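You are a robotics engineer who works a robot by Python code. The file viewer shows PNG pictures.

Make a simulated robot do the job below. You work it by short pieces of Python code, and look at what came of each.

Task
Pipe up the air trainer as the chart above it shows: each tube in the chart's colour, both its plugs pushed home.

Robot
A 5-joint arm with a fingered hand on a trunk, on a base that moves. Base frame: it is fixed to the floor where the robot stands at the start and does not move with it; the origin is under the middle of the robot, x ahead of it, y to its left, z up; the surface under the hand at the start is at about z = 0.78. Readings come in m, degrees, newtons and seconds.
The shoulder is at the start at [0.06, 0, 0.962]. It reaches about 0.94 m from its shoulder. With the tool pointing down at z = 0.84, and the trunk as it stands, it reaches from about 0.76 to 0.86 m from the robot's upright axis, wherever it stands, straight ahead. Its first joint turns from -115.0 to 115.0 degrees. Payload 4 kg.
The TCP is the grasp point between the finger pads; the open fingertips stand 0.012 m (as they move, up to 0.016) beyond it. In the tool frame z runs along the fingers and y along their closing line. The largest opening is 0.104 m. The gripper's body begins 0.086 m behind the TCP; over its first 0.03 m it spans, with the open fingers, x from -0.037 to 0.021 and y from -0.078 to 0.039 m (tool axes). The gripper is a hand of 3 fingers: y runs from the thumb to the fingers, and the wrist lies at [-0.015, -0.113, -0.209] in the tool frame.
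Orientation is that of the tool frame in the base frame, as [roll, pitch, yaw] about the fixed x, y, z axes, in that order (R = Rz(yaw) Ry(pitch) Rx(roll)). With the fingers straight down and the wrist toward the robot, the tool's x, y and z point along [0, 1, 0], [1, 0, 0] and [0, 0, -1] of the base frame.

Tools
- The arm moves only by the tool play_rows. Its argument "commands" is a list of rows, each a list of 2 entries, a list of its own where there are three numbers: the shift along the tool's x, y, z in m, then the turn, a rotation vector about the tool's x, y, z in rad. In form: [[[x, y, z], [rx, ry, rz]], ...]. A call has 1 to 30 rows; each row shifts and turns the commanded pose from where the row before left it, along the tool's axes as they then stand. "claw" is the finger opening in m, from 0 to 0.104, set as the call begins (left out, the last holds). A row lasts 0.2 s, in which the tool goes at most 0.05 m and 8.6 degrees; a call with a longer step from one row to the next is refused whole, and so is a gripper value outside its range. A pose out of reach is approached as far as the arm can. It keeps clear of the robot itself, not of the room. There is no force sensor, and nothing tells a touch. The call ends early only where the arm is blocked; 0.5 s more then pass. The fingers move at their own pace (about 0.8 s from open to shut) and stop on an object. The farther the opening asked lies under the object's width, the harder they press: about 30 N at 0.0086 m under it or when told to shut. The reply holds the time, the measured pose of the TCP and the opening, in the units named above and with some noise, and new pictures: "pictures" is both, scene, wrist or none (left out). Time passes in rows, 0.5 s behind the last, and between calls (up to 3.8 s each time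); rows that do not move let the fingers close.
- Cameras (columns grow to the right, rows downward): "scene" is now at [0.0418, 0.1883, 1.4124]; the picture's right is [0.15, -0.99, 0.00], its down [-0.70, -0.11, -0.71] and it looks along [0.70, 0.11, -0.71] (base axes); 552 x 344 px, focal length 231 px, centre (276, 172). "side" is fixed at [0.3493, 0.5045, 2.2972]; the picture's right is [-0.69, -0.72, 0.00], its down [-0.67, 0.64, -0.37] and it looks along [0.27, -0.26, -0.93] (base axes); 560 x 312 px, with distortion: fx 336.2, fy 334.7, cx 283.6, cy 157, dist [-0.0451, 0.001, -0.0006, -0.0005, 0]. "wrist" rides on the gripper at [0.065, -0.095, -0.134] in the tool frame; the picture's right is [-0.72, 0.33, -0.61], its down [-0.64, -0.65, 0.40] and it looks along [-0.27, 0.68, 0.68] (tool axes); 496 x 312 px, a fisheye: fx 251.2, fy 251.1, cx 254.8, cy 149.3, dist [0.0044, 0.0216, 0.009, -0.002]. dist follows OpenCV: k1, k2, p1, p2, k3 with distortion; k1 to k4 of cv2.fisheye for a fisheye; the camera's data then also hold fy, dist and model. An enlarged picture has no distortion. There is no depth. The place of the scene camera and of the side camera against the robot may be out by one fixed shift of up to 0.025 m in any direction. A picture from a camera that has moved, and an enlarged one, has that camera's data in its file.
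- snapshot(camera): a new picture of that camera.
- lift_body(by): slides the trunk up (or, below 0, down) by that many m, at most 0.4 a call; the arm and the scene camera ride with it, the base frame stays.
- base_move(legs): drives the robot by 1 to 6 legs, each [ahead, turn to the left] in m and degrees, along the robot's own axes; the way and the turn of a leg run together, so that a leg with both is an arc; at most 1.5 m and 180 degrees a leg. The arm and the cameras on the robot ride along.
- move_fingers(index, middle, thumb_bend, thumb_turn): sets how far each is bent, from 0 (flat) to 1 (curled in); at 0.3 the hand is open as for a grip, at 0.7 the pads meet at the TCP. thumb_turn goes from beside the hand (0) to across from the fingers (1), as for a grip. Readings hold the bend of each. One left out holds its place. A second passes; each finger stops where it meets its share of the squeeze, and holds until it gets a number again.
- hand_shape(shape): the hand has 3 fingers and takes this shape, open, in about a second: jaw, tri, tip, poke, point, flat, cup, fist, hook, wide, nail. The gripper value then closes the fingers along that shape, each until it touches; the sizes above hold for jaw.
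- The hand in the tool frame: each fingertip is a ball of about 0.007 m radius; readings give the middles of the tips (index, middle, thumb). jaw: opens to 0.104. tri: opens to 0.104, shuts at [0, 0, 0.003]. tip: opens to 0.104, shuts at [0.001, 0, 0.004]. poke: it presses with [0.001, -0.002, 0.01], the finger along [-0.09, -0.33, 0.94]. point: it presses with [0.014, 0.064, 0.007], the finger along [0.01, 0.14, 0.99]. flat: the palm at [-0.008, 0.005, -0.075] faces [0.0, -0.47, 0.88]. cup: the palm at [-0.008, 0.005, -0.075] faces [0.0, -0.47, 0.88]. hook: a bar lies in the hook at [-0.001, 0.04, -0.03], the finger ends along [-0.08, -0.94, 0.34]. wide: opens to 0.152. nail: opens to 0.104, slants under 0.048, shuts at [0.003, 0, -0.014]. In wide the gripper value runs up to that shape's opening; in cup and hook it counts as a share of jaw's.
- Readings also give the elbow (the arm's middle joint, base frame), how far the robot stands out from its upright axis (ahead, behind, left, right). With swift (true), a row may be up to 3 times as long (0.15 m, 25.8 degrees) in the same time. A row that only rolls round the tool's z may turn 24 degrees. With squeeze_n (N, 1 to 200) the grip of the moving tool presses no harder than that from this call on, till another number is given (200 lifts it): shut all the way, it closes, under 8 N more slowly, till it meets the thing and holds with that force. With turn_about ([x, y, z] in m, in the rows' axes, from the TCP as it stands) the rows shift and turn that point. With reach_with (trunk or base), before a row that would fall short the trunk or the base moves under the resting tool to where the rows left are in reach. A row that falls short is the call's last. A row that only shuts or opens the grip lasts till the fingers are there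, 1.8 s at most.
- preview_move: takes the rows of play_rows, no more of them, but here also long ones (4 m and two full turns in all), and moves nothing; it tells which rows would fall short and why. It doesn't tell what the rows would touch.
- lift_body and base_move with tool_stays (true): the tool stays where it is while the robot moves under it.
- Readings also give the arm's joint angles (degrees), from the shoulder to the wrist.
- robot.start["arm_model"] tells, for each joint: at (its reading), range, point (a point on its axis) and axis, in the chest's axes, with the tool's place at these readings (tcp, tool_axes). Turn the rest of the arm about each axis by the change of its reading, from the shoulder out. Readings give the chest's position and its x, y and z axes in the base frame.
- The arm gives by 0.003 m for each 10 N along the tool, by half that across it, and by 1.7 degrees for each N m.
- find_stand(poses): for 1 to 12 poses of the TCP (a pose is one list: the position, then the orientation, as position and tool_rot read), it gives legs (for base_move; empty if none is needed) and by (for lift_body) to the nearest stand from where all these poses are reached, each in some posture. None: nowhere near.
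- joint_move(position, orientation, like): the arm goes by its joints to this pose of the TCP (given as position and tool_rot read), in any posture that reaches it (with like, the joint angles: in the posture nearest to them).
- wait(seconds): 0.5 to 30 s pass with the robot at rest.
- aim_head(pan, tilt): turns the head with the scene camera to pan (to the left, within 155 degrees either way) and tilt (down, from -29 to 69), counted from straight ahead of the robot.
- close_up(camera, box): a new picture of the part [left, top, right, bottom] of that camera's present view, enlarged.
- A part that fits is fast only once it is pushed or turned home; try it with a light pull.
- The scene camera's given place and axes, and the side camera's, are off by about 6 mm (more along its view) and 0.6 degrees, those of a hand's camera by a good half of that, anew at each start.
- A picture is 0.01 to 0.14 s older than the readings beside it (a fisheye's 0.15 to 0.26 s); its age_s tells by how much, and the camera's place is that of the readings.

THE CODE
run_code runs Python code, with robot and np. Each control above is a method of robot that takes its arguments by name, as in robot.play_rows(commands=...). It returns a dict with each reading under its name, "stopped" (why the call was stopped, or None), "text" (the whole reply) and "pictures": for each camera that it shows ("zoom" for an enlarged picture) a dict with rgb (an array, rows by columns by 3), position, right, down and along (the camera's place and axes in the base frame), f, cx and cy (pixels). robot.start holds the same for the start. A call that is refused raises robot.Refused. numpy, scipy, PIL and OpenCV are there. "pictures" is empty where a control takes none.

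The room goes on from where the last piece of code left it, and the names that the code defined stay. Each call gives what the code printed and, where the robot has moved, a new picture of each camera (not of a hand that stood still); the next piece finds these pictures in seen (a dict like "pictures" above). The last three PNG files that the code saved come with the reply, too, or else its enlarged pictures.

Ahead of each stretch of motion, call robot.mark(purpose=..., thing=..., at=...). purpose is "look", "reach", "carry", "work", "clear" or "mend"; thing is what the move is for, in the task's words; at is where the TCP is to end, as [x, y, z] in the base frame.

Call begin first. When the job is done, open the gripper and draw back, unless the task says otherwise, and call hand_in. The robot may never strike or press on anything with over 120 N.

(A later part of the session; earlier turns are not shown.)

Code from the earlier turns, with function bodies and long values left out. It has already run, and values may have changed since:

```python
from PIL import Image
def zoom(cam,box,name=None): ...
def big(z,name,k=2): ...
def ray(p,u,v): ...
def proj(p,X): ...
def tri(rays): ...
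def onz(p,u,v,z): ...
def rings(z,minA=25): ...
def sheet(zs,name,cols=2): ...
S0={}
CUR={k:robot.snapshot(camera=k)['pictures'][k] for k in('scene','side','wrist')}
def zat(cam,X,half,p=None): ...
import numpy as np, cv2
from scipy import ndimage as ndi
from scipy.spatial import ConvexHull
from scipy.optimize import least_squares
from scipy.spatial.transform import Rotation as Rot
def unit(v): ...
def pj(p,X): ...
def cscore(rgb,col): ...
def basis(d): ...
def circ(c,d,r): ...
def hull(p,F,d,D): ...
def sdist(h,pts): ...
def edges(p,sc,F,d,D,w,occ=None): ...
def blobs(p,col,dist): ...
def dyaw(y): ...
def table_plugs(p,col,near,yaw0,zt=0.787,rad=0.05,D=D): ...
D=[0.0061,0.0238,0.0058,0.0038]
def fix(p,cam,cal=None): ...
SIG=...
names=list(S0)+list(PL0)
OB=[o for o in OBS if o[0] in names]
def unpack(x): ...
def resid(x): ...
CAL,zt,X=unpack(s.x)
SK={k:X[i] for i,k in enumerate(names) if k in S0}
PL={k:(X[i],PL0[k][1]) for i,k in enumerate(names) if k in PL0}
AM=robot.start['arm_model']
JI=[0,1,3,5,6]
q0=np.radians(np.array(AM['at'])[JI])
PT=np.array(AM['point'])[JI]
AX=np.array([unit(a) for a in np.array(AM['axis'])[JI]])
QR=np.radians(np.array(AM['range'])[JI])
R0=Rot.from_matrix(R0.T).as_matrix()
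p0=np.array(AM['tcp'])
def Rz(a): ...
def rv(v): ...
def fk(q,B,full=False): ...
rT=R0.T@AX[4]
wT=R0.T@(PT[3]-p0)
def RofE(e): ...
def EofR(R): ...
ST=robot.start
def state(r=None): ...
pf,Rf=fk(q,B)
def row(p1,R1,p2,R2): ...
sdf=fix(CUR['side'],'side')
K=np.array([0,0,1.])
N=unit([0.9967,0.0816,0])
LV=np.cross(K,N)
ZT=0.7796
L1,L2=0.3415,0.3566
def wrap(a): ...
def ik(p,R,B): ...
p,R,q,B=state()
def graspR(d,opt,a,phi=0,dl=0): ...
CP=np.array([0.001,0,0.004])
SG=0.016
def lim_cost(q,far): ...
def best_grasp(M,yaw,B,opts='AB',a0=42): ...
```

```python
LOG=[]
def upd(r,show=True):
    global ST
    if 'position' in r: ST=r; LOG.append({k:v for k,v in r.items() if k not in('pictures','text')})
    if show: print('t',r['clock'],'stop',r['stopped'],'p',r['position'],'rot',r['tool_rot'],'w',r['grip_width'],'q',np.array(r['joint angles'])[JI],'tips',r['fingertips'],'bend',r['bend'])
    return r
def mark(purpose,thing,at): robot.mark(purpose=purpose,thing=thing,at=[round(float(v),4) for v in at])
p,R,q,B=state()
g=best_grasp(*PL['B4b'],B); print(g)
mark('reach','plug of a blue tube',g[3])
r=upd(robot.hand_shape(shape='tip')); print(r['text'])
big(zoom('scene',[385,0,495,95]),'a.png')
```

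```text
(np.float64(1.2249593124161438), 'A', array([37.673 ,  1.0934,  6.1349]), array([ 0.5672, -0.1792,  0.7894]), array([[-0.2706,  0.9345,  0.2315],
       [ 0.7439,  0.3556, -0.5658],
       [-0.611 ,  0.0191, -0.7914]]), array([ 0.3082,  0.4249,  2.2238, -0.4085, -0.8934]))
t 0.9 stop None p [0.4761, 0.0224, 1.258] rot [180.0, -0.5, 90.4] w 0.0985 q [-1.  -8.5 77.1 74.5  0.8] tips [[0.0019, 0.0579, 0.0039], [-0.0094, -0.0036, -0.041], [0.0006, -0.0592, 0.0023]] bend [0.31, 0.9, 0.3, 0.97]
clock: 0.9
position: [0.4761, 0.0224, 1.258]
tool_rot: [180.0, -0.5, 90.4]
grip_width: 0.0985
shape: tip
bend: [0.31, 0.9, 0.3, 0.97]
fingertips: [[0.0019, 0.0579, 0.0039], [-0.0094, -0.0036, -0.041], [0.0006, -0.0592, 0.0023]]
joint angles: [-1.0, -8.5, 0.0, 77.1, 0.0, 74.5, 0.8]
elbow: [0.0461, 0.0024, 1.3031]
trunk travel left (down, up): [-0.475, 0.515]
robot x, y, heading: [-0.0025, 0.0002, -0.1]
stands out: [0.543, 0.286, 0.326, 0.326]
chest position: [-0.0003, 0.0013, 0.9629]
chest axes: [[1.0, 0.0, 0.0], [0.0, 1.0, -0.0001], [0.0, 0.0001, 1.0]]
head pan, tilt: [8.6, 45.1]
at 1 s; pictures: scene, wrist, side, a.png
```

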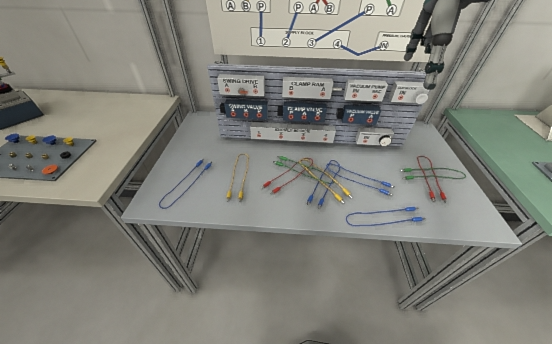

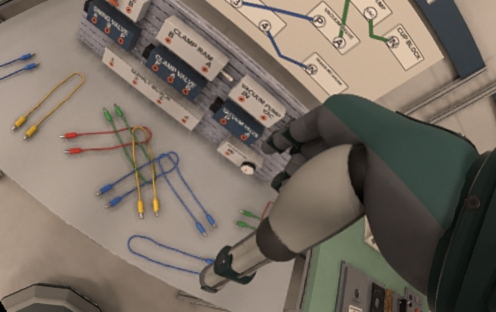

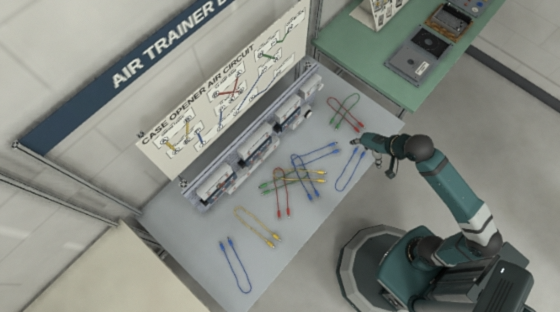

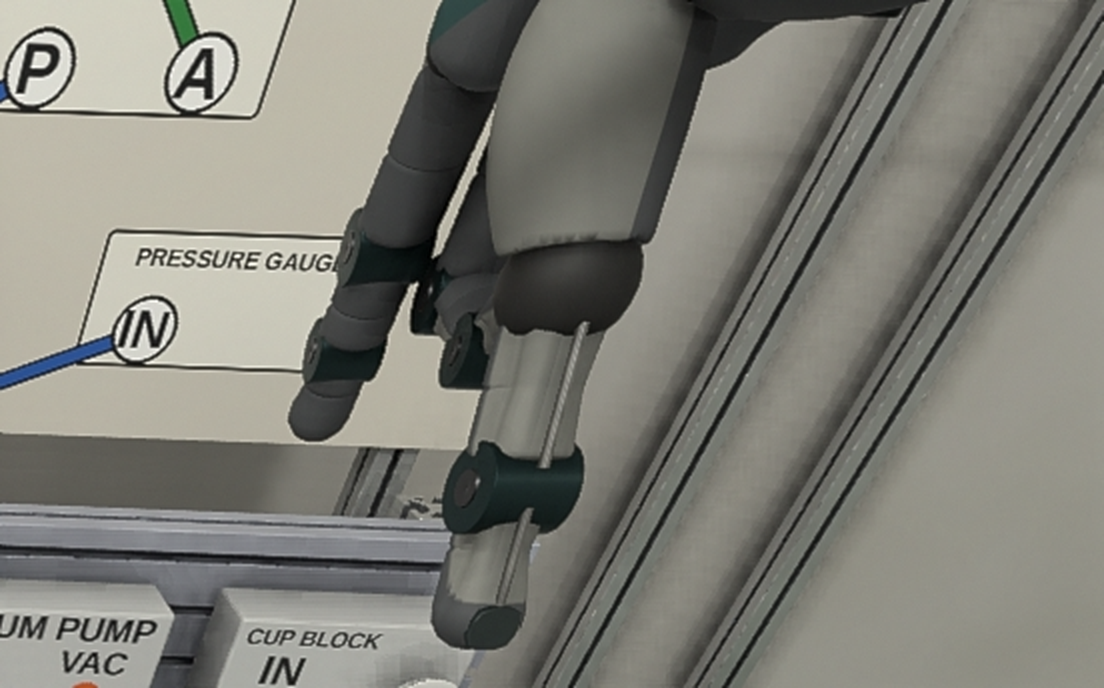

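```python
from scipy.interpolate import PchipInterpolator, CubicSpline
def Rof(psi,th,q7,B):
    l=np.array([0,1.,0]); r=np.array([np.sin(th),0,np.cos(th)])
    x=rv(r*q7)@l; T=np.stack([[1.,0,0],np.cross(rT,[1.,0,0]),rT],1); T[:,2]=unit(T[:,2]); T[:,0]=unit(np.cross(T[:,1],T[:,2])); T[:,1]=np.cross(T[:,2],T[:,0])
    return Rz(B[3]+psi)@np.stack([x,np.cross(r,x),r],1)@T.T
def onman(p,th,q7,B):
    o=Rz(B[3]).T@(p-B[:3])-[0.06,0,0]; w=Rof(0,th,q7,np.zeros(4))@wT
    psi=np.arctan2(o[1],o[0])+np.arcsin(w[1]/np.hypot(o[0],o[1]))
    return Rof(psi,th,q7,B)
def coords(p,R,B):
    q,e,far=ik(p,R,B); return np.r_[p,q[1]+q[2]+q[3],q[4]]
HS=[([0.001,0.019,0.004],.007),([0.001,-0.019,0.003],.0075),([0.003,0.026,-0.018],.011),([0.006,0.034,-0.045],.012),([0.01,0.028,-0.085],.014),([0,-0.033,-0.015],.012),([0,-0.045,-0.05],.014),([0,-0.045,-0.08],.022),([-0.012,0.012,-0.03],.011),([-0.016,0.032,-0.04],.012),([-0.012,0.012,-0.095],.027),([-0.009,-0.025,-0.115],.033),([-0.013,-0.06,-0.14],.04),([-0.015,-0.085,-0.172],.047),(list(wT),.058),([0.072,-0.105,-0.146],.025),([0.035,-0.085,-0.145],.012)]
HC=np.array([h[0] for h in HS]); HR=np.array([h[1] for h in HS]); UF=0.8427
def clear(p,R,B):
    q,e,far=ik(p,R,B); pts=fk(q,B,True)[2]
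    C=np.vstack([p+HC@R.T]+[pts[2]+(pts[3]-pts[2])*t for t in(0,.25,.5,.75)]); r=np.r_[HR,[.06]*4]
    dz=C[:,2]-r-ZT; dz[C@N+r<0.45]=1; du=UF-(C@N+r)
    return dz[2:].min(),du[2:].min(),q,far
def path(way,B,v=0.04,w=7.5,ease=(1,1)):
    W=np.array(way); seg=np.maximum(np.linalg.norm(np.diff(W[:,:3],axis=0),axis=1)/v,np.linalg.norm(np.diff(W[:,3:],axis=0),axis=1)/np.radians(w))
    t=np.r_[0,np.cumsum(np.maximum(seg,0.3))]; f=PchipInterpolator(t,W) if len(W)>2 else (lambda s:W[0]+(W[1]-W[0])*np.atleast_1d(s)[:,None]/t[-1])
    s=np.linspace(0,t[-1],300); X=f(s); Rs=[onman(x[:3],x[3],x[4],B) for x in X]
    dl=[max(np.linalg.norm(X[i+1,:3]-X[i,:3])/v,Rot.from_matrix(Rs[i].T@Rs[i+1]).magnitude()/np.radians(w)) for i in range(299)]
    c=np.r_[0,np.cumsum(dl)]+np.arange(300)*1e-9; T=c[-1]; n=1
    while True:
        k=np.arange(n); sp=np.minimum(1,np.minimum((k+1)/2.2 if ease[0] else 1,(n-k)/2.8 if ease[1] else 1))*np.ones(n)
        if sp.sum()>=T: break
        n+=1
    ss=np.interp(np.cumsum(sp)/sp.sum()*T,c,s); X=f(ss)
    return [(x[:3],onman(x[:3],x[3],x[4],B)) for x in X]
def torows(P,start=None):
    p,R=start or state()[:2]; rows=[]
    for p2,R2 in P: rows.append(row(p,R,p2,R2)); p,R=p2,R2
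    return rows
def check(P,B,prev=True):
    c=[clear(p,R,B) for p,R in P]; Q=np.degrees([x[2] for x in c])
    print('rows',len(P),'min table %.3f panel %.3f far %.3f'%(min(x[0] for x in c),min(x[1] for x in c),max(x[3] for x in c)),'qmin',Q.min(0).round(0),'qmax',Q.max(0).round(0))
    ok=True
    if prev:
        t=robot.preview_move(commands=torows(P[:30]))['text'].split('\n')[0]; print(t); ok=t.startswith('every')
    return ok
CMD=None
def play(P,start=None,**kw):
    global CMD
    rows=torows(P,start); kw.setdefault('pictures','none')
    for i in range(0,len(rows),30):
        r=upd(robot.play_rows(commands=rows[i:i+30],**kw),show=i+30>=len(rows))
        if r['stopped']: print('STOPPED',r['text']); break
    CMD=P[-1]; p,R,q,B=state(); print('   off mm',((p-CMD[0])*1000).round(1),'deg',np.degrees(Rot.from_matrix(R@CMD[1].T).as_rotvec()).round(2))
    return r
p,R,q,B=state(); print(np.degrees(Rot.from_matrix(R.T@onman(p,*coords(p,R,B)[3:],B)).as_rotvec()))
cg=coords(g[3],g[4],B); pre=cg+[0,0,0.045,0,0]
P=path([coords(p,R,B),pre],B)
if check(P,B): play(P,claw=0.026)
```

```text
[-0.0012 -0.2066  0.0096]
rows 14 min table 0.054 panel 0.253 far 0.000 qmin [  0. -13.  81. -16. -51.] qmax [ 18.  18. 127.  71.  -1.]
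every row is in reach
t 4.2 stop None p [0.5669, -0.179, 0.8352] rot [178.5, 37.5, 109.8] w 0.0238 q [ 17.6  17.5 127.  -16.2 -50.9] tips [[-0.0002, 0.0199, 0.0045], [-0.0086, -0.0041, -0.0463], [0.0004, -0.0214, 0.0033]] bend [0.59, 0.93, 0.61, 1.0]
   off mm [-0.3  0.2  0.8] deg [ 0.19 -0.03 -0.12]
at 4 s; pictures: scene, wrist, side
```

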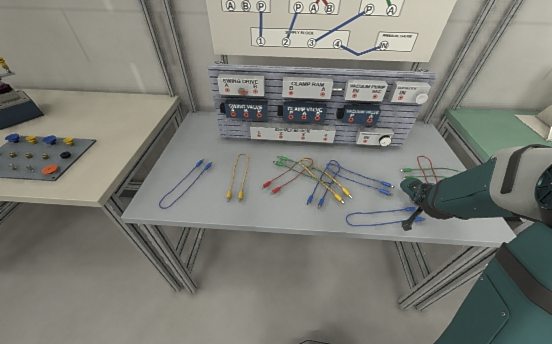

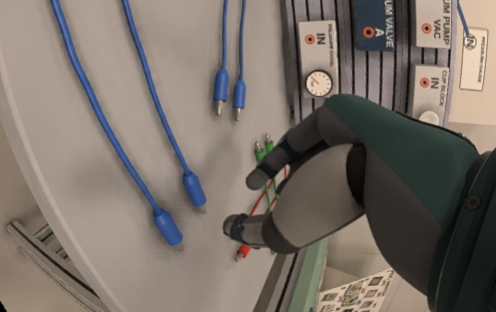

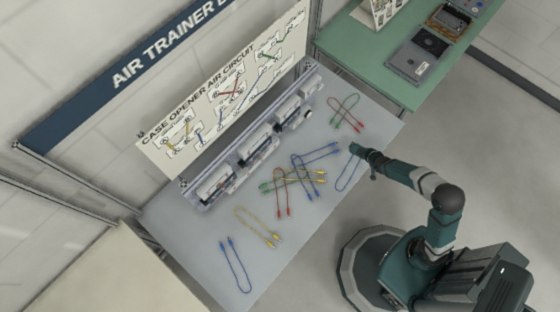

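```python
def snap(cams=('scene','side','wrist')):
    for k in cams: CUR[k]=robot.snapshot(camera=k)['pictures'][k]
def zf(cam,X,half): return fix(zat(cam,X,half,fix(CUR[cam],cam)),cam)
def tips():
    p,R,q,B=state(); return p+np.array(ST['fingertips'])@R.T
def draw(z,plugs=(),balls=(),pts=(),E=None,k=2):
    im=cv2.resize(z['rgb'],None,fx=k,fy=k,interpolation=cv2.INTER_CUBIC)
    I=lambda a:np.round((np.array(a)*k-.5)*8).astype(np.int32)
    for F,d in plugs:
        cv2.polylines(im,[I(hull(z,F,d,D))],True,(255,255,255),1,cv2.LINE_AA,3)
        h=pj(z,np.vstack([circ(F,d,.0025),circ(F+d*0.0105,d,.0025),circ(F+d*0.012,d,.0015)])); cv2.polylines(im,[I(h[ConvexHull(h).vertices])],True,(0,255,255),1,cv2.LINE_AA,3)
    for c,r in balls:
        cv2.polylines(im,[I(pj(z,circ(c,unit(c-z['position']),r)))],True,(255,0,255),1,cv2.LINE_AA,3)
    for c in pts: cv2.circle(im,tuple(I(pj(z,c)[0])),12,(0,255,0),-1,cv2.LINE_AA,3)
    if E is not None:
        for e in E: cv2.circle(im,tuple(I(e)),8,(255,128,0),-1,cv2.LINE_AA,3)
    return {'rgb':im}
snap()
T=tips()
z1=zf('wrist',T[[0,2]].mean(0),45); z2=zf('wrist',(PL['B4a'][0]+PL['B4b'][0])/2,50)
pl=lambda k:(PL[k][0]+dyaw(PL[k][1])*0.015,dyaw(PL[k][1]))
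sheet([draw(z1,balls=[(T[0],.007),(T[2],.007)],pts=[T[0],T[2]]),draw(z2,plugs=[pl('B4a'),pl('B4b')])],'a.png')
z3=zf('scene',T[0],30); z4=zf('side',T[0],30)
sheet([draw(z,balls=[(T[0],.007),(T[2],.007)],plugs=[pl('B4a'),pl('B4b')]) for z in(z3,z4)],'b.png',1)
```

```text
at 4 s; pictures: a.png, b.png
```

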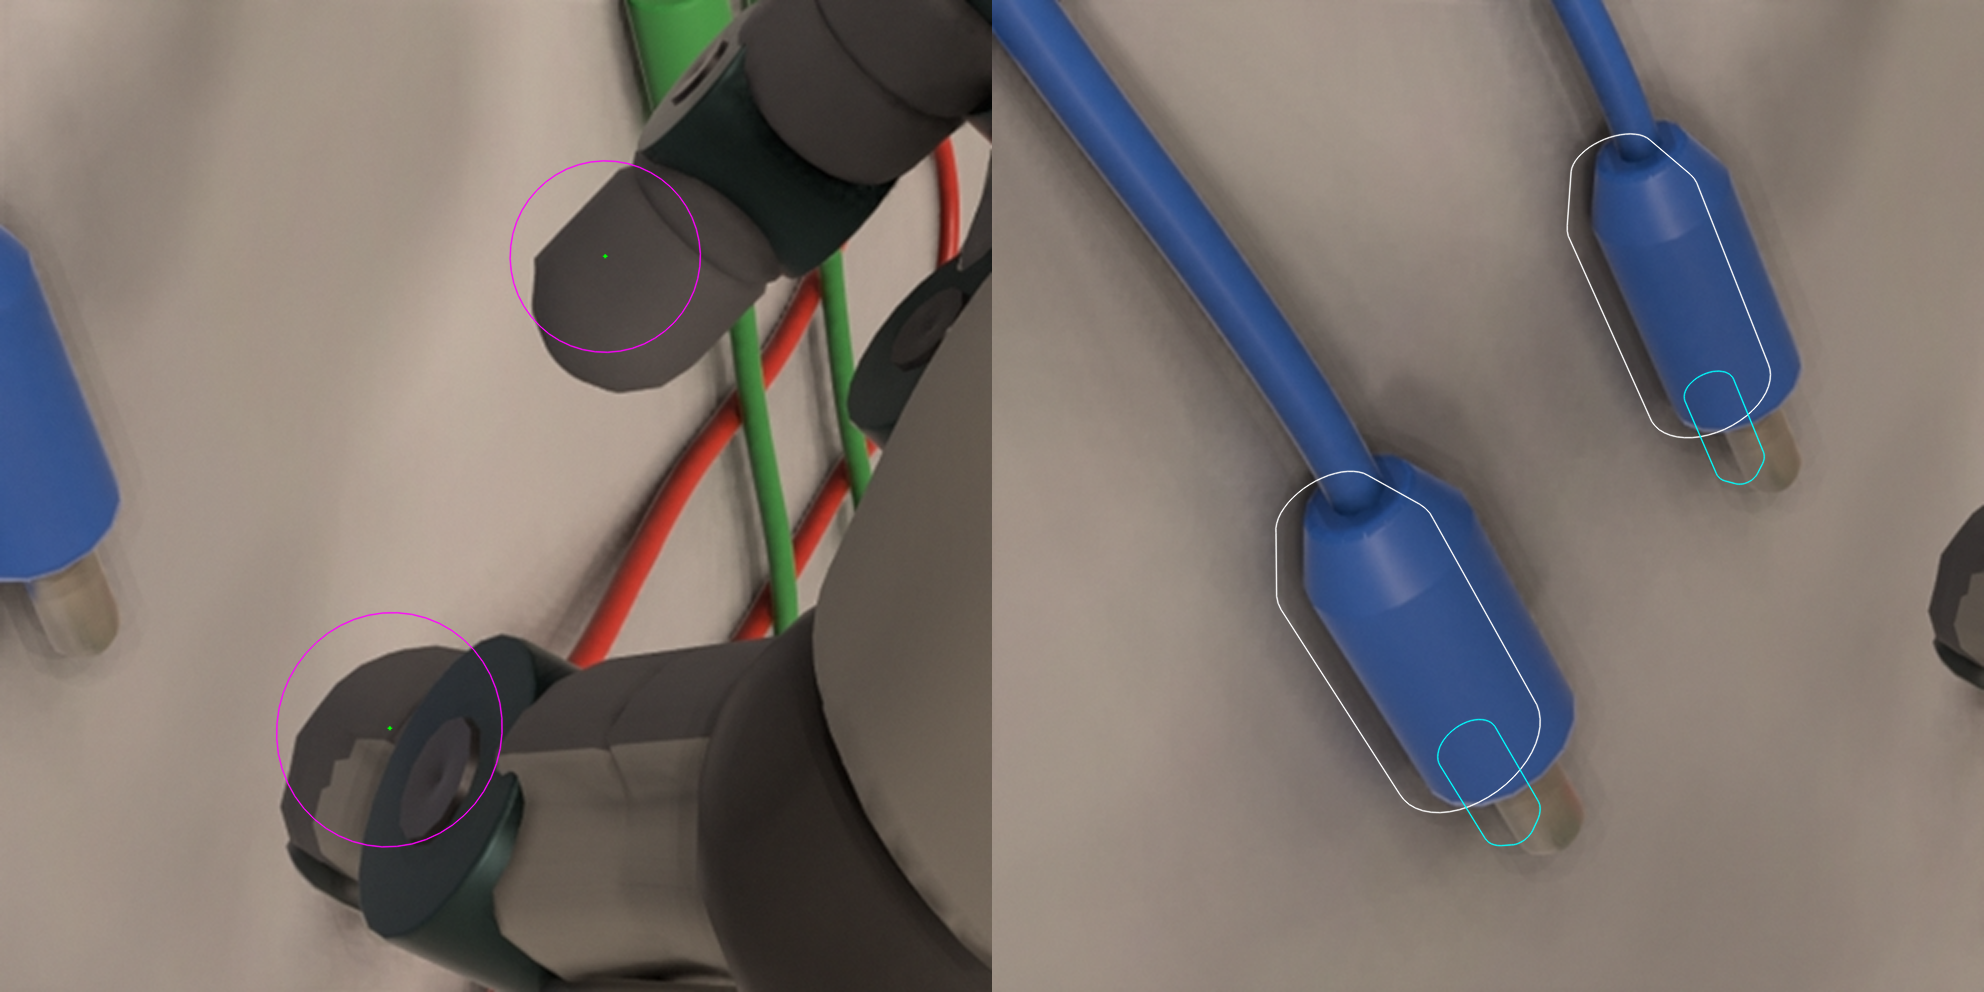

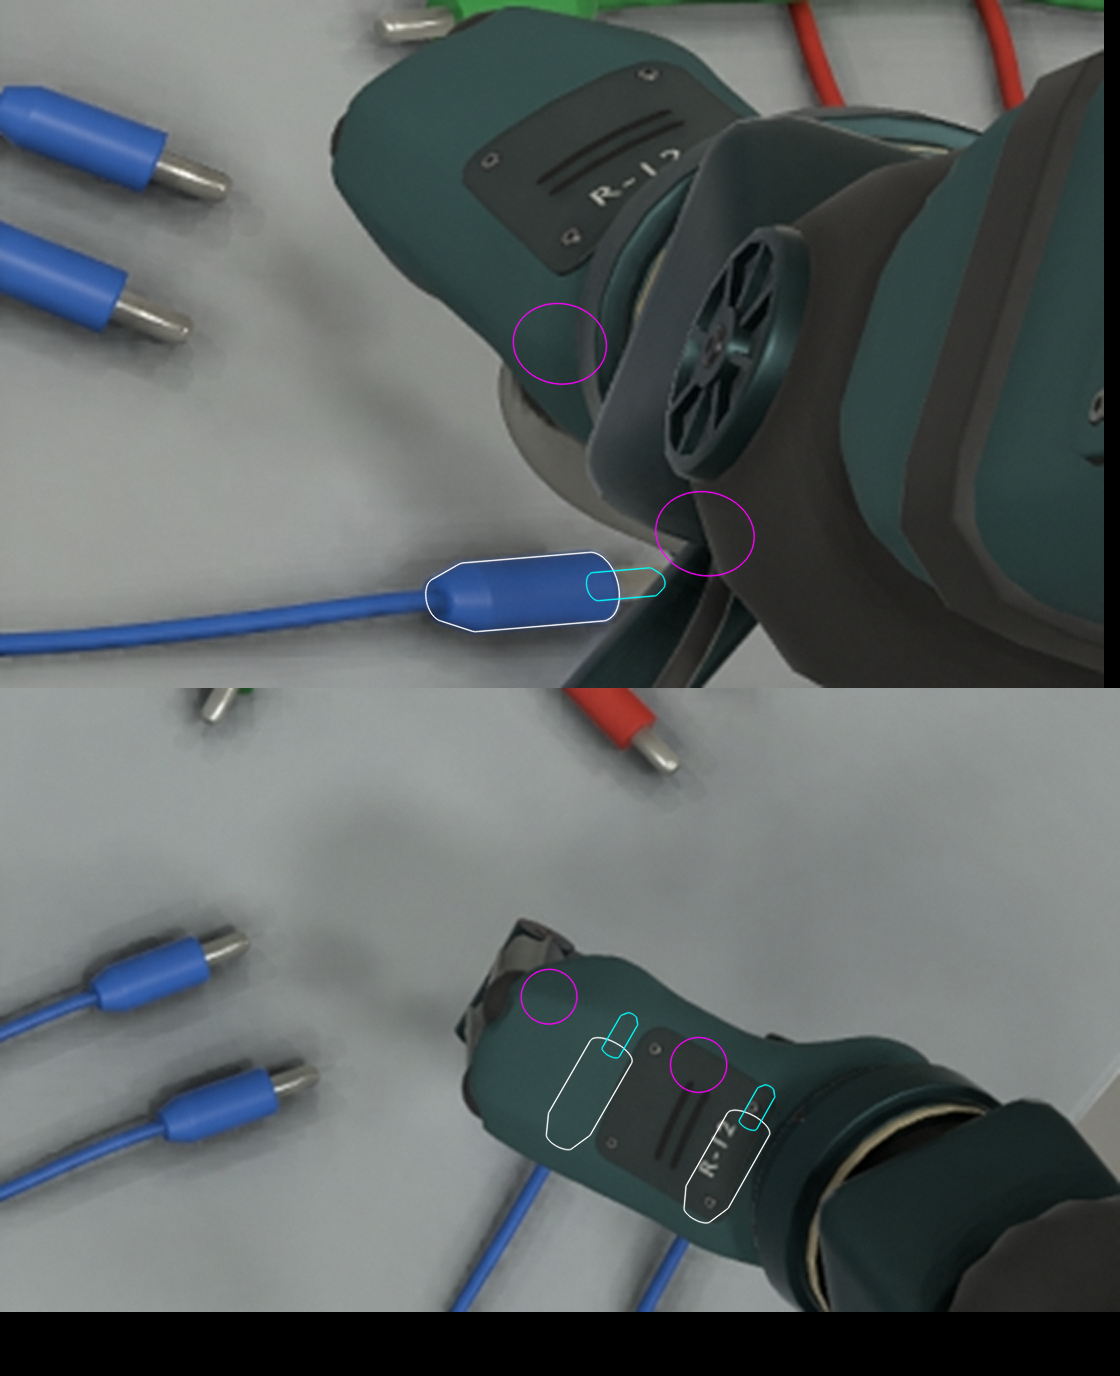

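```python
def ringfit(z,X):
    # centre of the orange ring nearest to X's projection, fitted as a circle in the panel's plane
    a=ndi.gaussian_filter(z['rgb'].astype(float),(0.7,0.7,0)); R_,G_,B_=a[...,0],a[...,1],a[...,2]
    sc=(R_-G_)/(R_+G_+B_+30); u0=pj(z,X)[0]; s=z['f']/((X-z['position'])@z['along'])
    rr=[r for r in rings(z) if np.hypot(r[0]-u0[0],r[1]-u0[1])<0.012*s]
    if rr:
        r=min(rr,key=lambda r:np.hypot(r[0]-u0[0],r[1]-u0[1])); o,d=ray(z,r[0],r[1]); X=o+d*((X-o)@N)/(d@N)
    H,W=sc.shape; t=np.arange(0.003,0.0105,0.0001)
    for it in range(3):
        E=[]
        for th in np.linspace(0,2*np.pi,72,endpoint=False):
            e=LV*np.cos(th)+K*np.sin(th); Pp=pj(z,X+t[:,None]*e)
            if Pp.min()<1 or Pp[:,0].max()>W-1 or Pp[:,1].max()>H-1: continue
            v=ndi.map_coordinates(sc,[Pp[:,1]-.5,Pp[:,0]-.5],order=1); k=v.argmax()
            if v[k]<0.16: continue
            lv=(v[k]+v[-1])/2; j=np.nonzero(v[k:]<lv)[0]
            if len(j)==0 or v[-1]>0.11: continue
            j=j[0]+k; tt=t[j-1]+0.0001*(v[j-1]-lv)/(v[j-1]-v[j]); E.append([tt*np.cos(th),tt*np.sin(th)])
        E=np.array(E)
        if len(E)<22: return None
        s_=least_squares(lambda x:np.r_[(np.linalg.norm(E-x[:2],axis=1)-x[2])*1e4,(x[2]-RR)*1e4*2],[0,0,RR],loss='cauchy',x_scale=1e-3)
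        X=X+LV*s_.x[0]+K*s_.x[1]
    return pj(z,X)[0],s_.x[2],len(E),np.median(abs(s_.fun))/10
RR=0.007
VIEW={}
def view_id(z):
    z=z.get('raw',z); return tuple(np.round(np.r_[z['position'],z['along']],4))
def see_sockets(cam,keys=None,half=36,add=True):
    pf=fix(CUR[cam],cam); out={}
    for k in keys or SK:
        if (SK[k]-pf['position'])@pf['along']<0.05: continue
        u,v=proj(pf,SK[k]); H,W=pf['rgb'].shape[:2]
        if not(12<u<W-12 and 12<v<H-12): continue
        z=zf(cam,SK[k],half); r=ringfit(z,SK[k])
        if r is None: continue
        print('  ',cam,k,'dpx',(r[0]-pj(z,SK[k])[0]).round(1),'r %.2f n %d res %.2f'%(r[1]*1000,r[2],r[3]))
        out[k]=(z,r)
        if add and r[2]>55 and r[3]<0.15: OB.append((k,cam,{a:b for a,b in z['raw'].items() if a!='rgb'},r[0],0.6))
    return out
def slim(z): return {a:b for a,b in z['raw'].items() if a!='rgb'}
see_sockets('wrist')
for k,half in(('B4a',50),('B4b',50),('B3a',36),('B3b',36)):
    z=zf('wrist',PL[k][0],half); res=table_plugs(z,'B',PL[k][0],PL[k][1],zt=0.7856,rad=0.02,D=D)
    for F,y,E,sd,mn in res:
        M=F-dyaw(y)*.015; print(k,(M-PL[k][0])*1000,np.degrees(y-PL[k][1]),len(E),sd,mn); OB.append((k,'wrist',slim(z),pj(z,M)[0],1.5))
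TIPOB=[(T[0],slim(z1),np.array([627,297])/2,5),(T[2],slim(z1),np.array([405,768])/2,6)]
def BA():
    global CAL,SK,PL,ZT,N,LV,UF
    views=sorted({view_id(o[2]) for o in OB if o[1]!='side'}); vi={v:i for i,v in enumerate(views)}; nn=len(names); ns=len(S0)
    groups={}
    for o in OB: groups.setdefault((o[1],view_id(o[2])),[]).append(o)
    G=[(cam,vi.get(v),l[0][2],np.array([names.index(o[0]) for o in l]),np.array([(o[3]-[o[2]['cx'],o[2]['cy']])/o[2]['f'] for o in l]),np.array([o[4]/o[2]['f'] for o in l])) for (cam,v),l in groups.items()]
    def res(x):
        cal={c:x[9*i:9*i+9] for i,c in enumerate(('scene','side','wrist'))}; zt=x[27]; X=x[28:28+3*nn].reshape(-1,3); V=x[28+3*nn:-2].reshape(-1,6)
        r=[cal[c]/SIG[c] for c in cal]+[(V/np.r_[[.002]*3,[.0006]*3]).ravel()]
        for cam,v,z,idx,xy,sg in G:
            c=cal[cam].copy()
            if v is not None: c[:6]+=V[v]
            f=fix(z,cam,{cam:c}); d=X[idx]-f['position']; zz=d@f['along']
            r.append(((np.stack([d@f['right']/zz,d@f['down']/zz],1)-xy)/sg[:,None]).ravel())
        for Xt,z,uv,sg in TIPOB: r.append((pj(fix(z,'wrist',cal),Xt)[0]-uv)/sg)
        r.append((X[ns:,2]-zt)/0.0003); r.append([(zt-0.786)/0.005]); r.append((X[:ns]@dyaw(x[-2])-x[-1])/0.0001)
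        for rw in(range(0,7),range(7,15),range(15,20)):
            zz=X[list(rw),2]; r.append((zz-zz.mean())/0.0001)
        return np.concatenate(r)
    x0=np.r_[CAL['scene'],CAL['side'],CAL['wrist'],ZT+.006,np.array([SK[k] if k in SK else PL[k][0] for k in names]).ravel(),np.zeros(6*len(views)),np.arctan2(N[1],N[0]),UF]
    s=least_squares(res,x0,x_scale=0.001,loss='soft_l1',max_nfev=40); x=s.x
    CAL={c:x[9*i:9*i+9] for i,c in enumerate(('scene','side','wrist'))}; ZT=x[27]-.006; X=x[28:28+3*nn].reshape(-1,3)
    SK={k:X[i] for i,k in enumerate(names) if k in S0}; PL={k:(X[i],PL[k][1]) for i,k in enumerate(names) if k in PL}
    N=dyaw(x[-2]); LV=np.cross(K,N); UF=x[-1]
    print('BA rms',np.std(s.fun).round(2),'ZT',ZT,'yaw',np.degrees(x[-2]),'UF',UF); print(CAL); print('views',(x[28+3*nn:-2].reshape(-1,6)*1000).round(1)[-4:])
BA(); print(PL['B4b'],SK['PG'])
z1=zf('wrist',T[[0,2]].mean(0),45); z2=zf('wrist',(PL['B4a'][0]+PL['B4b'][0])/2,50)
sheet([draw(z1,balls=[(T[0],.007),(T[2],.007)],pts=[T[0],T[2]],k=1),draw(z2,plugs=[pl('B4a'),pl('B4b')],k=1)],'a.png')
```

```text
wrist VPV dpx [ 5.1 -1.3] r 8.40 n 72 res 0.01
   wrist CUP dpx [ 6.1 -1.7] r 8.37 n 72 res 0.01
   wrist VVA dpx [ 7.4 -0.9] r 8.71 n 72 res 0.03
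   wrist PG dpx [ 8.8 -0.2] r 8.38 n 72 res 0.01
B4a [ 3.4436 -1.8963 -0.0632] -0.05393844304030906 106 1.1200144898714617 0.7062410092183871
B4b [ 4.4406 -1.7354 -0.0476] -0.014885097587867538 108 0.8977917664769808 0.6646929990937018
BA rms 0.41 ZT 0.7803126096996643 yaw 4.758474454484969 UF 0.8447233528287073
{'scene': array([ 0.0045,  0.0072, -0.0089, -0.0007, -0.0004,  0.0053,  0.0102,  0.006 , -0.0063]), 'side': array([-0.0068, -0.0009, -0.0026, -0.0013, -0.0001,  0.0011,  0.0073,  0.0046, -0.0021]), 'wrist': array([ 0.0005,  0.0001, -0.0008, -0.0011, -0.0017, -0.0008, -0.    ,  0.    , -0.    ])}
views [[ 0.2  0.3 -0.4 -0.  -0.   0. ]
 [-0.4  0.6 -0.9 -0.  -0.  -0. ]
 [ 0.2 -0.3  0.7 -0.   0.   0. ]]
(array([ 0.5707, -0.1793,  0.7863]), np.float64(-1.3142819055927668)) [ 0.8522 -0.0547  0.8377]
at 4 s; pictures: a.png
```

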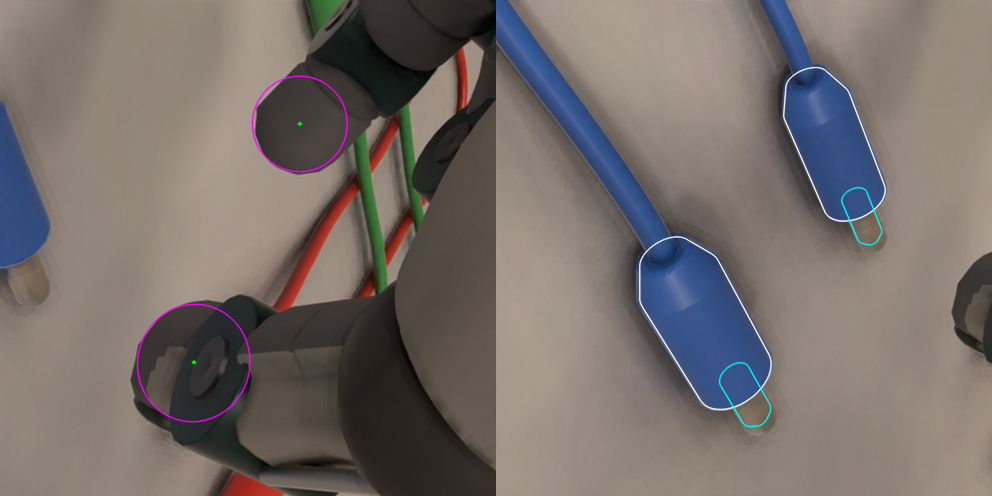

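```python
RR=0.0085; CP=np.array([0.0,-0.0005,0.004]); D=[0.0062,0.024,0.006,0.0038]
p,R,q,B=state()
M=PL['B4b'][0]+[0,0,0.0012]
g=best_grasp(M,PL['B4b'][1],B); print(g[:3])
mark('reach','plug of a blue tube',g[3])
cg=coords(g[3],g[4],B)
P=path([coords(p,R,B),cg+[0,0,0.015,0,0],cg],B,v=0.02)
if check(P,B):
    play(P); print(tips())
    r=upd(robot.play_rows(commands=[[[0,0,0],[0,0,0]]],claw=0.0,pictures='none')); print(tips())
snap(); T=tips()
z1=zf('wrist',T[[0,2]].mean(0),45)
sheet([draw(z1,balls=[(T[0],.007),(T[2],.007)],plugs=[pl('B4b')])],'a.png',1)
```

```text
(np.float64(1.3335913104678225), 'A', array([37.4702,  1.1373,  6.3925]))
rows 4 min table 0.010 panel 0.253 far 0.000 qmin [ 17.  19. 127. -23. -51.] qmax [ 17.  24. 127. -17. -51.]
every row is in reach
t 5.5 stop None p [0.571, -0.1763, 0.792] rot [178.4, 37.5, 110.2] w 0.0234 q [ 17.1  24.1 127.1 -22.9 -51. ] tips [[-0.0002, 0.0199, 0.0045], [-0.0086, -0.0041, -0.0463], [-0.0012, -0.0207, 0.0028]] bend [0.59, 0.93, 0.61, 1.0]
   off mm [ 1.  -0.4  1.3] deg [ 0.01 -0.14  0.08]
[[ 0.5907 -0.1718  0.789 ]
 [ 0.5586 -0.1582  0.8339]
 [ 0.5527 -0.1862  0.7901]]
t 6.3 stop None p [0.5713, -0.1759, 0.7924] rot [178.2, 37.7, 110.1] w 0.0033 q [ 17.1  24.  127.1 -22.9 -50.9] tips [[0.0007, 0.0107, 0.0045], [-0.0086, -0.0041, -0.0463], [-0.0007, -0.0133, 0.0034]] bend [0.64, 0.93, 0.67, 1.0]
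[[ 0.5822 -0.174   0.7887]
 [ 0.5587 -0.1577  0.8342]
 [ 0.5599 -0.1831  0.7898]]
at 6 s; pictures: scene, wrist, side, a.png
```

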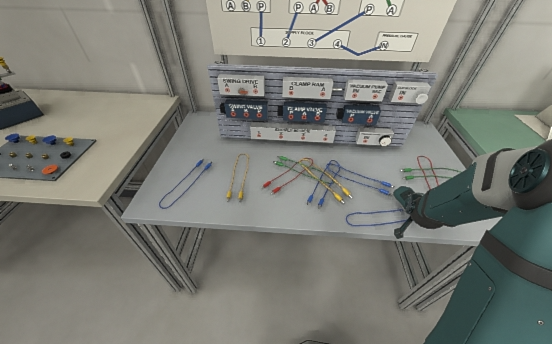

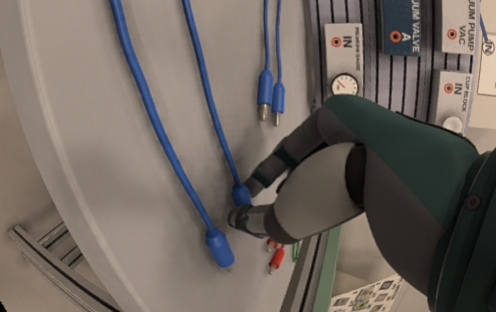

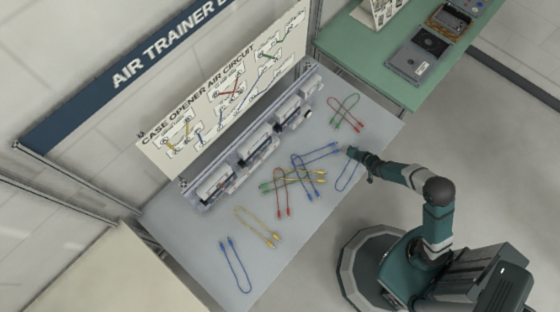

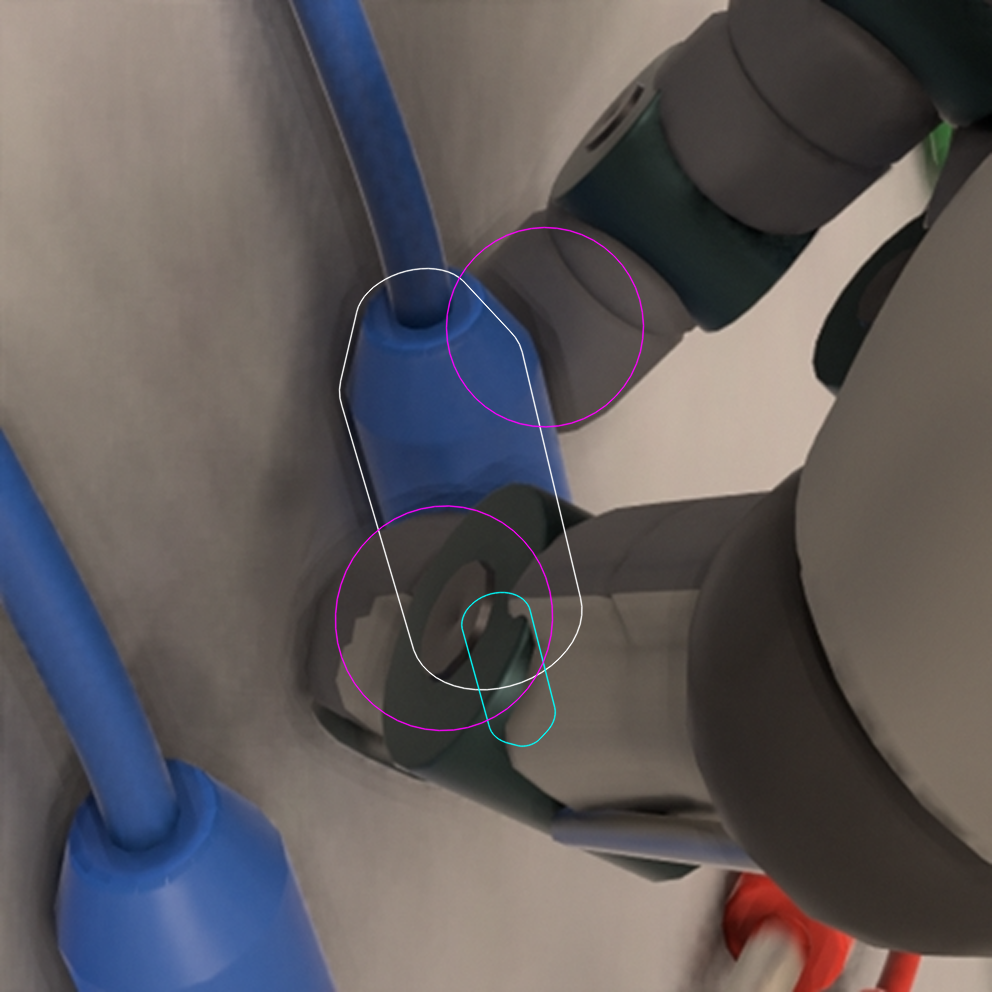

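```python
p,R,q,B=state()
F,d=pl('B4b'); IH=(R.T@(F-p),R.T@d); print(IH)
def align(a,b):
    v=np.cross(a,b); s=np.linalg.norm(v)
    return np.eye(3) if s<1e-9 else rv(v/s*np.arctan2(s,a@b))
def hold_pose(Fw,dw,B,IH,near=None):
    # tool pose that puts the held plug's front face at Fw, pointing along dw; the roll about the plug is what the arm allows
    Ra=align(IH[1],dw); ph=np.linspace(-np.pi,np.pi,73); 
    def mk(f): R=rv(dw*f)@Ra; return Fw-R@IH[0],R
    e=np.array([ik(*mk(f),B)[1] for f in ph]); out=[]
    from scipy.optimize import brentq
    for i in np.nonzero(e[:-1]*e[1:]<=0)[0]:
        f=brentq(lambda f:ik(*mk(f),B)[1],ph[i],ph[i+1]); out.append(mk(f))
    if not out: return None
    return min(out,key=lambda o:(o[1]@rT)[2])
def seen_from(cam,X,p,R,B):
    o=fix(CUR[cam],cam)['position'] if isinstance(cam,str) else cam; q=ik(p,R,B)[0]; pts=fk(q,B,True)[2]
    C=np.vstack([p+HC@R.T]+[pts[2]+(pts[3]-pts[2])*t for t in np.linspace(0,1,7)]+[pts[1]+(pts[2]-pts[1])*t for t in np.linspace(0,1,7)]); r=np.r_[HR,[.055]*14]
    u=unit(o-X); t=np.clip((C-X)@u,0,None); return (np.linalg.norm(C-X-t[:,None]*u,axis=1)-r).min()
for k in('PG','S4'):
  for back in(0.0,0.03,0.08):
    Fw=SK[k]-N*back; p2,R2=hold_pose(Fw,N,B,IH); c=clear(p2,R2,B)
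    print(k,back,p2,np.degrees(c[2]).round(0),np.round(c[:2],3),c[3],'vis',[round(seen_from(cm,Fw+N*.008,p2,R2,B),3) for cm in('scene','side')],R2[:,1])
```

```text
(array([-0.0105, -0.0036,  0.0157]), array([-0.7877, -0.1132,  0.6056]))
PG 0.0 [ 0.8337 -0.0507  0.8405] [   1.   61.   42.   52. -126.] [0.039 0.011] 0 vis [np.float64(-0.005), np.float64(0.011)] [-0.1674  0.6459 -0.7448]
PG 0.03 [ 0.8038 -0.0532  0.8404] [   1.   53.   57.   45. -127.] [0.039 0.041] 0 vis [np.float64(-0.007), np.float64(0.014)] [-0.1673  0.6445 -0.7461]
PG 0.08 [ 0.7539 -0.0573  0.8404] [   2.   43.   75.   37. -127.] [0.039 0.091] 0 vis [np.float64(-0.012), np.float64(0.017)] [-0.1671  0.6418 -0.7484]
S4 0.0 [0.8204 0.1088 0.8409] [ -11.   61.   42.   53. -113.] [0.042 0.012] 0 vis [np.float64(-0.005), np.float64(0.009)] [-0.1731  0.714  -0.6784]
S4 0.03 [0.7905 0.1063 0.841 ] [ -11.   53.   57.   46. -113.] [0.042 0.042] 0 vis [np.float64(0.003), np.float64(0.013)] [-0.1732  0.7154 -0.677 ]
S4 0.08 [0.7406 0.1021 0.841 ] [ -12.   43.   75.   38. -112.] [0.042 0.092] 0 vis [np.float64(-0.0), np.float64(0.017)] [-0.1734  0.7179 -0.6742]
at 6 s; pictures: none, as the robot has not moved
```

```python
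def carry(k,IH,back=0.03,top=0.10,go=True,lift=0.035,via=None):
    p,R,q,B=state(); c0=coords(p,R,B)
    c3=coords(*hold_pose(SK[k]-N*back,N,B,IH),B); c2=coords(*hold_pose(SK[k]-N*(back+0.035)+K*0.006,N,B,IH),B)
    c1=c0+[0,0,lift,0,0]; mid=(c1+c2)/2; mid[2]=max(c0[2]+top,mid[2]); mid[3:]=c1[3:]*.4+c2[3:]*.6
    P=path([c0,c1]+(via if via is not None else [mid])+[c2,c3],B)
    ok=check(P,B)
    if ok and go:
        mark('carry','plug to socket '+NAME[k],hold_pose(SK[k],N,B,IH)[0]); play(P)
    return P
NAME={'PG':'PRESSURE GAUGE IN','S1':'SUPPLY BLOCK 1','S2':'SUPPLY BLOCK 2','S3':'SUPPLY BLOCK 3','S4':'SUPPLY BLOCK 4','SVA':'SWING VALVE A','SVB':'SWING VALVE B','SVP':'SWING VALVE P','CVP':'CLAMP VALVE P','CVA':'CLAMP VALVE A','CVB':'CLAMP VALVE B','VVP':'VACUUM VALVE P','VVA':'VACUUM VALVE A','SDA':'SWING DRIVE A','SDB':'SWING DRIVE B','CRA':'CLAMP RAM A','CRB':'CLAMP RAM B','VPI':'VACUUM PUMP IN','VPV':'VACUUM PUMP VAC','CUP':'CUP BLOCK IN'}
P=carry('PG',IH)
def held(IH):
    p,R,q,B=state(); return p+R@IH[0],R@IH[1]
def show(k,IH,name='a.png'):
    snap(); F,d=held(IH); T=tips(); X=F if k is None else (F+SK[k])/2
    zs=[zf('wrist',X,45),zf('side',X,16),zf('scene',X,22)]
    im=[draw(z,plugs=[(F,d)],pts=[SK[k]] if k else [],k=2)['rgb'] for z in zs]
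    S=np.zeros((1000,992+800,3),np.uint8); S[:992,:992]=im[0]
    for i in(1,2):
        a=cv2.resize(im[i],(800,int(800*im[i].shape[0]/im[i].shape[1])),interpolation=cv2.INTER_AREA); S[(i-1)*500:(i-1)*500+a.shape[0],992:]=a[:500]
    Image.fromarray(S).save(name); return zs
zs=show('PG',IH)
```

```text
rows 17 min table 0.028 panel 0.041 far 0.000 qmin [   1.   16.   57.  -21. -127.] qmax [ 17.  53. 127.  45. -51.]
every row is in reach
t 10.2 stop None p [0.8015, -0.0536, 0.836] rot [-128.1, 19.1, -142.0] w 0.0 q [   1.3   53.1   57.2   45.7 -126.6] tips [[0.0051, -0.0148, -0.0039], [-0.0085, -0.0019, -0.0515], [-0.0069, 0.0096, -0.0029]] bend [0.76, 0.96, 0.73, 1.0]
   off mm [-2.3 -0.4 -4.4] deg [0.05 0.64 0.12]
at 11 s; pictures: scene, wrist, side, a.png
```

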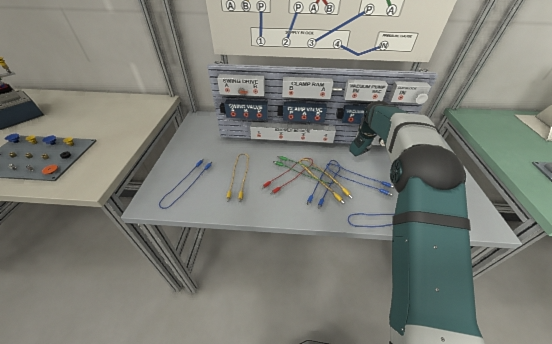

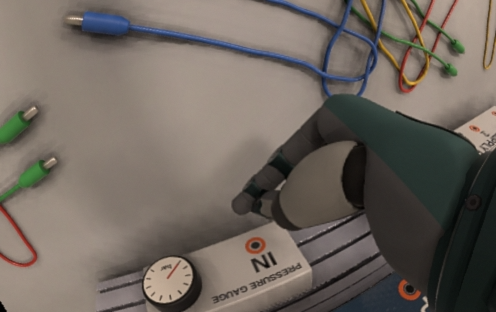

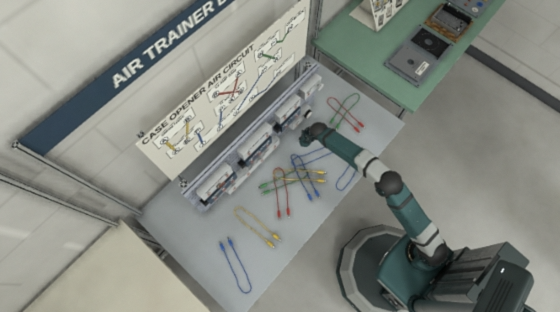

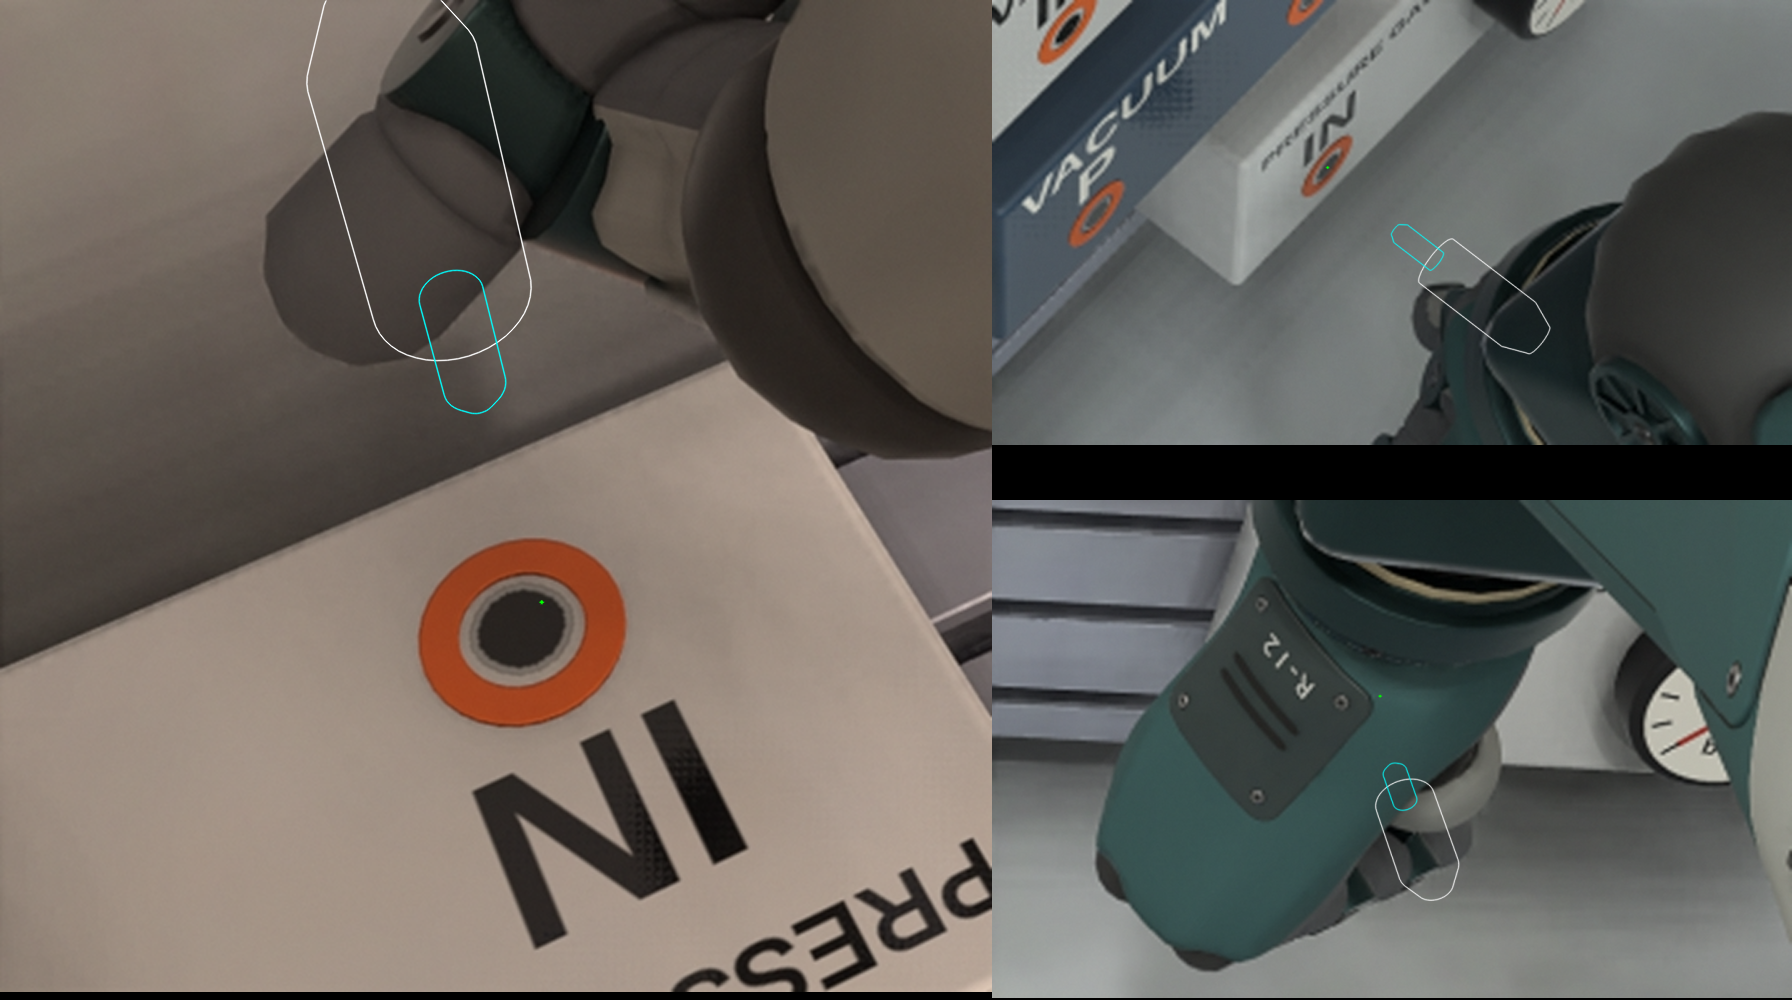

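```python
zs=[zf('side',PL['B4b'][0],40),zf('scene',PL['B4b'][0],60)]
sheet([draw(z,plugs=[pl('B4a'),pl('B4b')]) for z in zs],'a.png',1)
see_sockets('wrist')
r=robot.preview_move(commands=[[[0,0,0],[0,0,0]]]); print(r['text']); print(tips())
print(LOG[-1])
p,R,q,B=state(); pf,Rf=fk(q,B); print((p-pf)*1000,np.degrees(Rot.from_matrix(R@Rf.T).as_rotvec()))
```

```text
wrist VVP dpx [ 2.4 18.4] r 8.60 n 50 res 0.02
   wrist S2 dpx [3.3 4.8] r 8.50 n 72 res 0.07
   wrist PG dpx [-11.1  16.7] r 8.56 n 72 res 0.02
every row is in reach
fingertips at the last pose, as now bent (base frame): [[0.801, -0.06, 0.841], [0.777, -0.025, 0.872], [0.808, -0.047, 0.837]]
[[ 0.7978 -0.0642  0.8476]
 [ 0.775  -0.0243  0.8702]
 [ 0.8031 -0.042   0.8328]]
{'stopped': None, 'clock': 10.2, 'position': [0.8015, -0.0536, 0.836], 'tool_rot': [-128.1, 19.1, -142.0], 'grip_width': 0.0, 'shape': 'tip', 'bend': [0.76, 0.96, 0.73, 1.0], 'fingertips': [[0.0051, -0.0148, -0.0039], [-0.0085, -0.0019, -0.0515], [-0.0069, 0.0096, -0.0029]], 'joint angles': [1.3, 53.1, 0.0, 57.2, 0.0, 45.7, -126.6], 'elbow': [0.354, -0.0042, 1.1362], "joints allow a turn about the tool's z of": [0.0, 0.0], 'trunk travel left (down, up)': [-0.475, 0.515], 'robot x, y, heading': [-0.0025, 0.0002, -0.1], 'stands out': [0.817, 0.286, 0.326, 0.326], 'chest position': [-0.0003, 0.0012, 0.9629], 'chest axes': [[1.0, 0.0, -0.0001], [0.0, 1.0, 0.0], [0.0001, 0.0, 1.0]], 'head pan, tilt': [8.6, 45.1]}
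[-0.4522 -0.6348 -1.5877] [-0.007  -0.0494  0.1779]
at 11 s; pictures: scene, wrist, side, a.png
```

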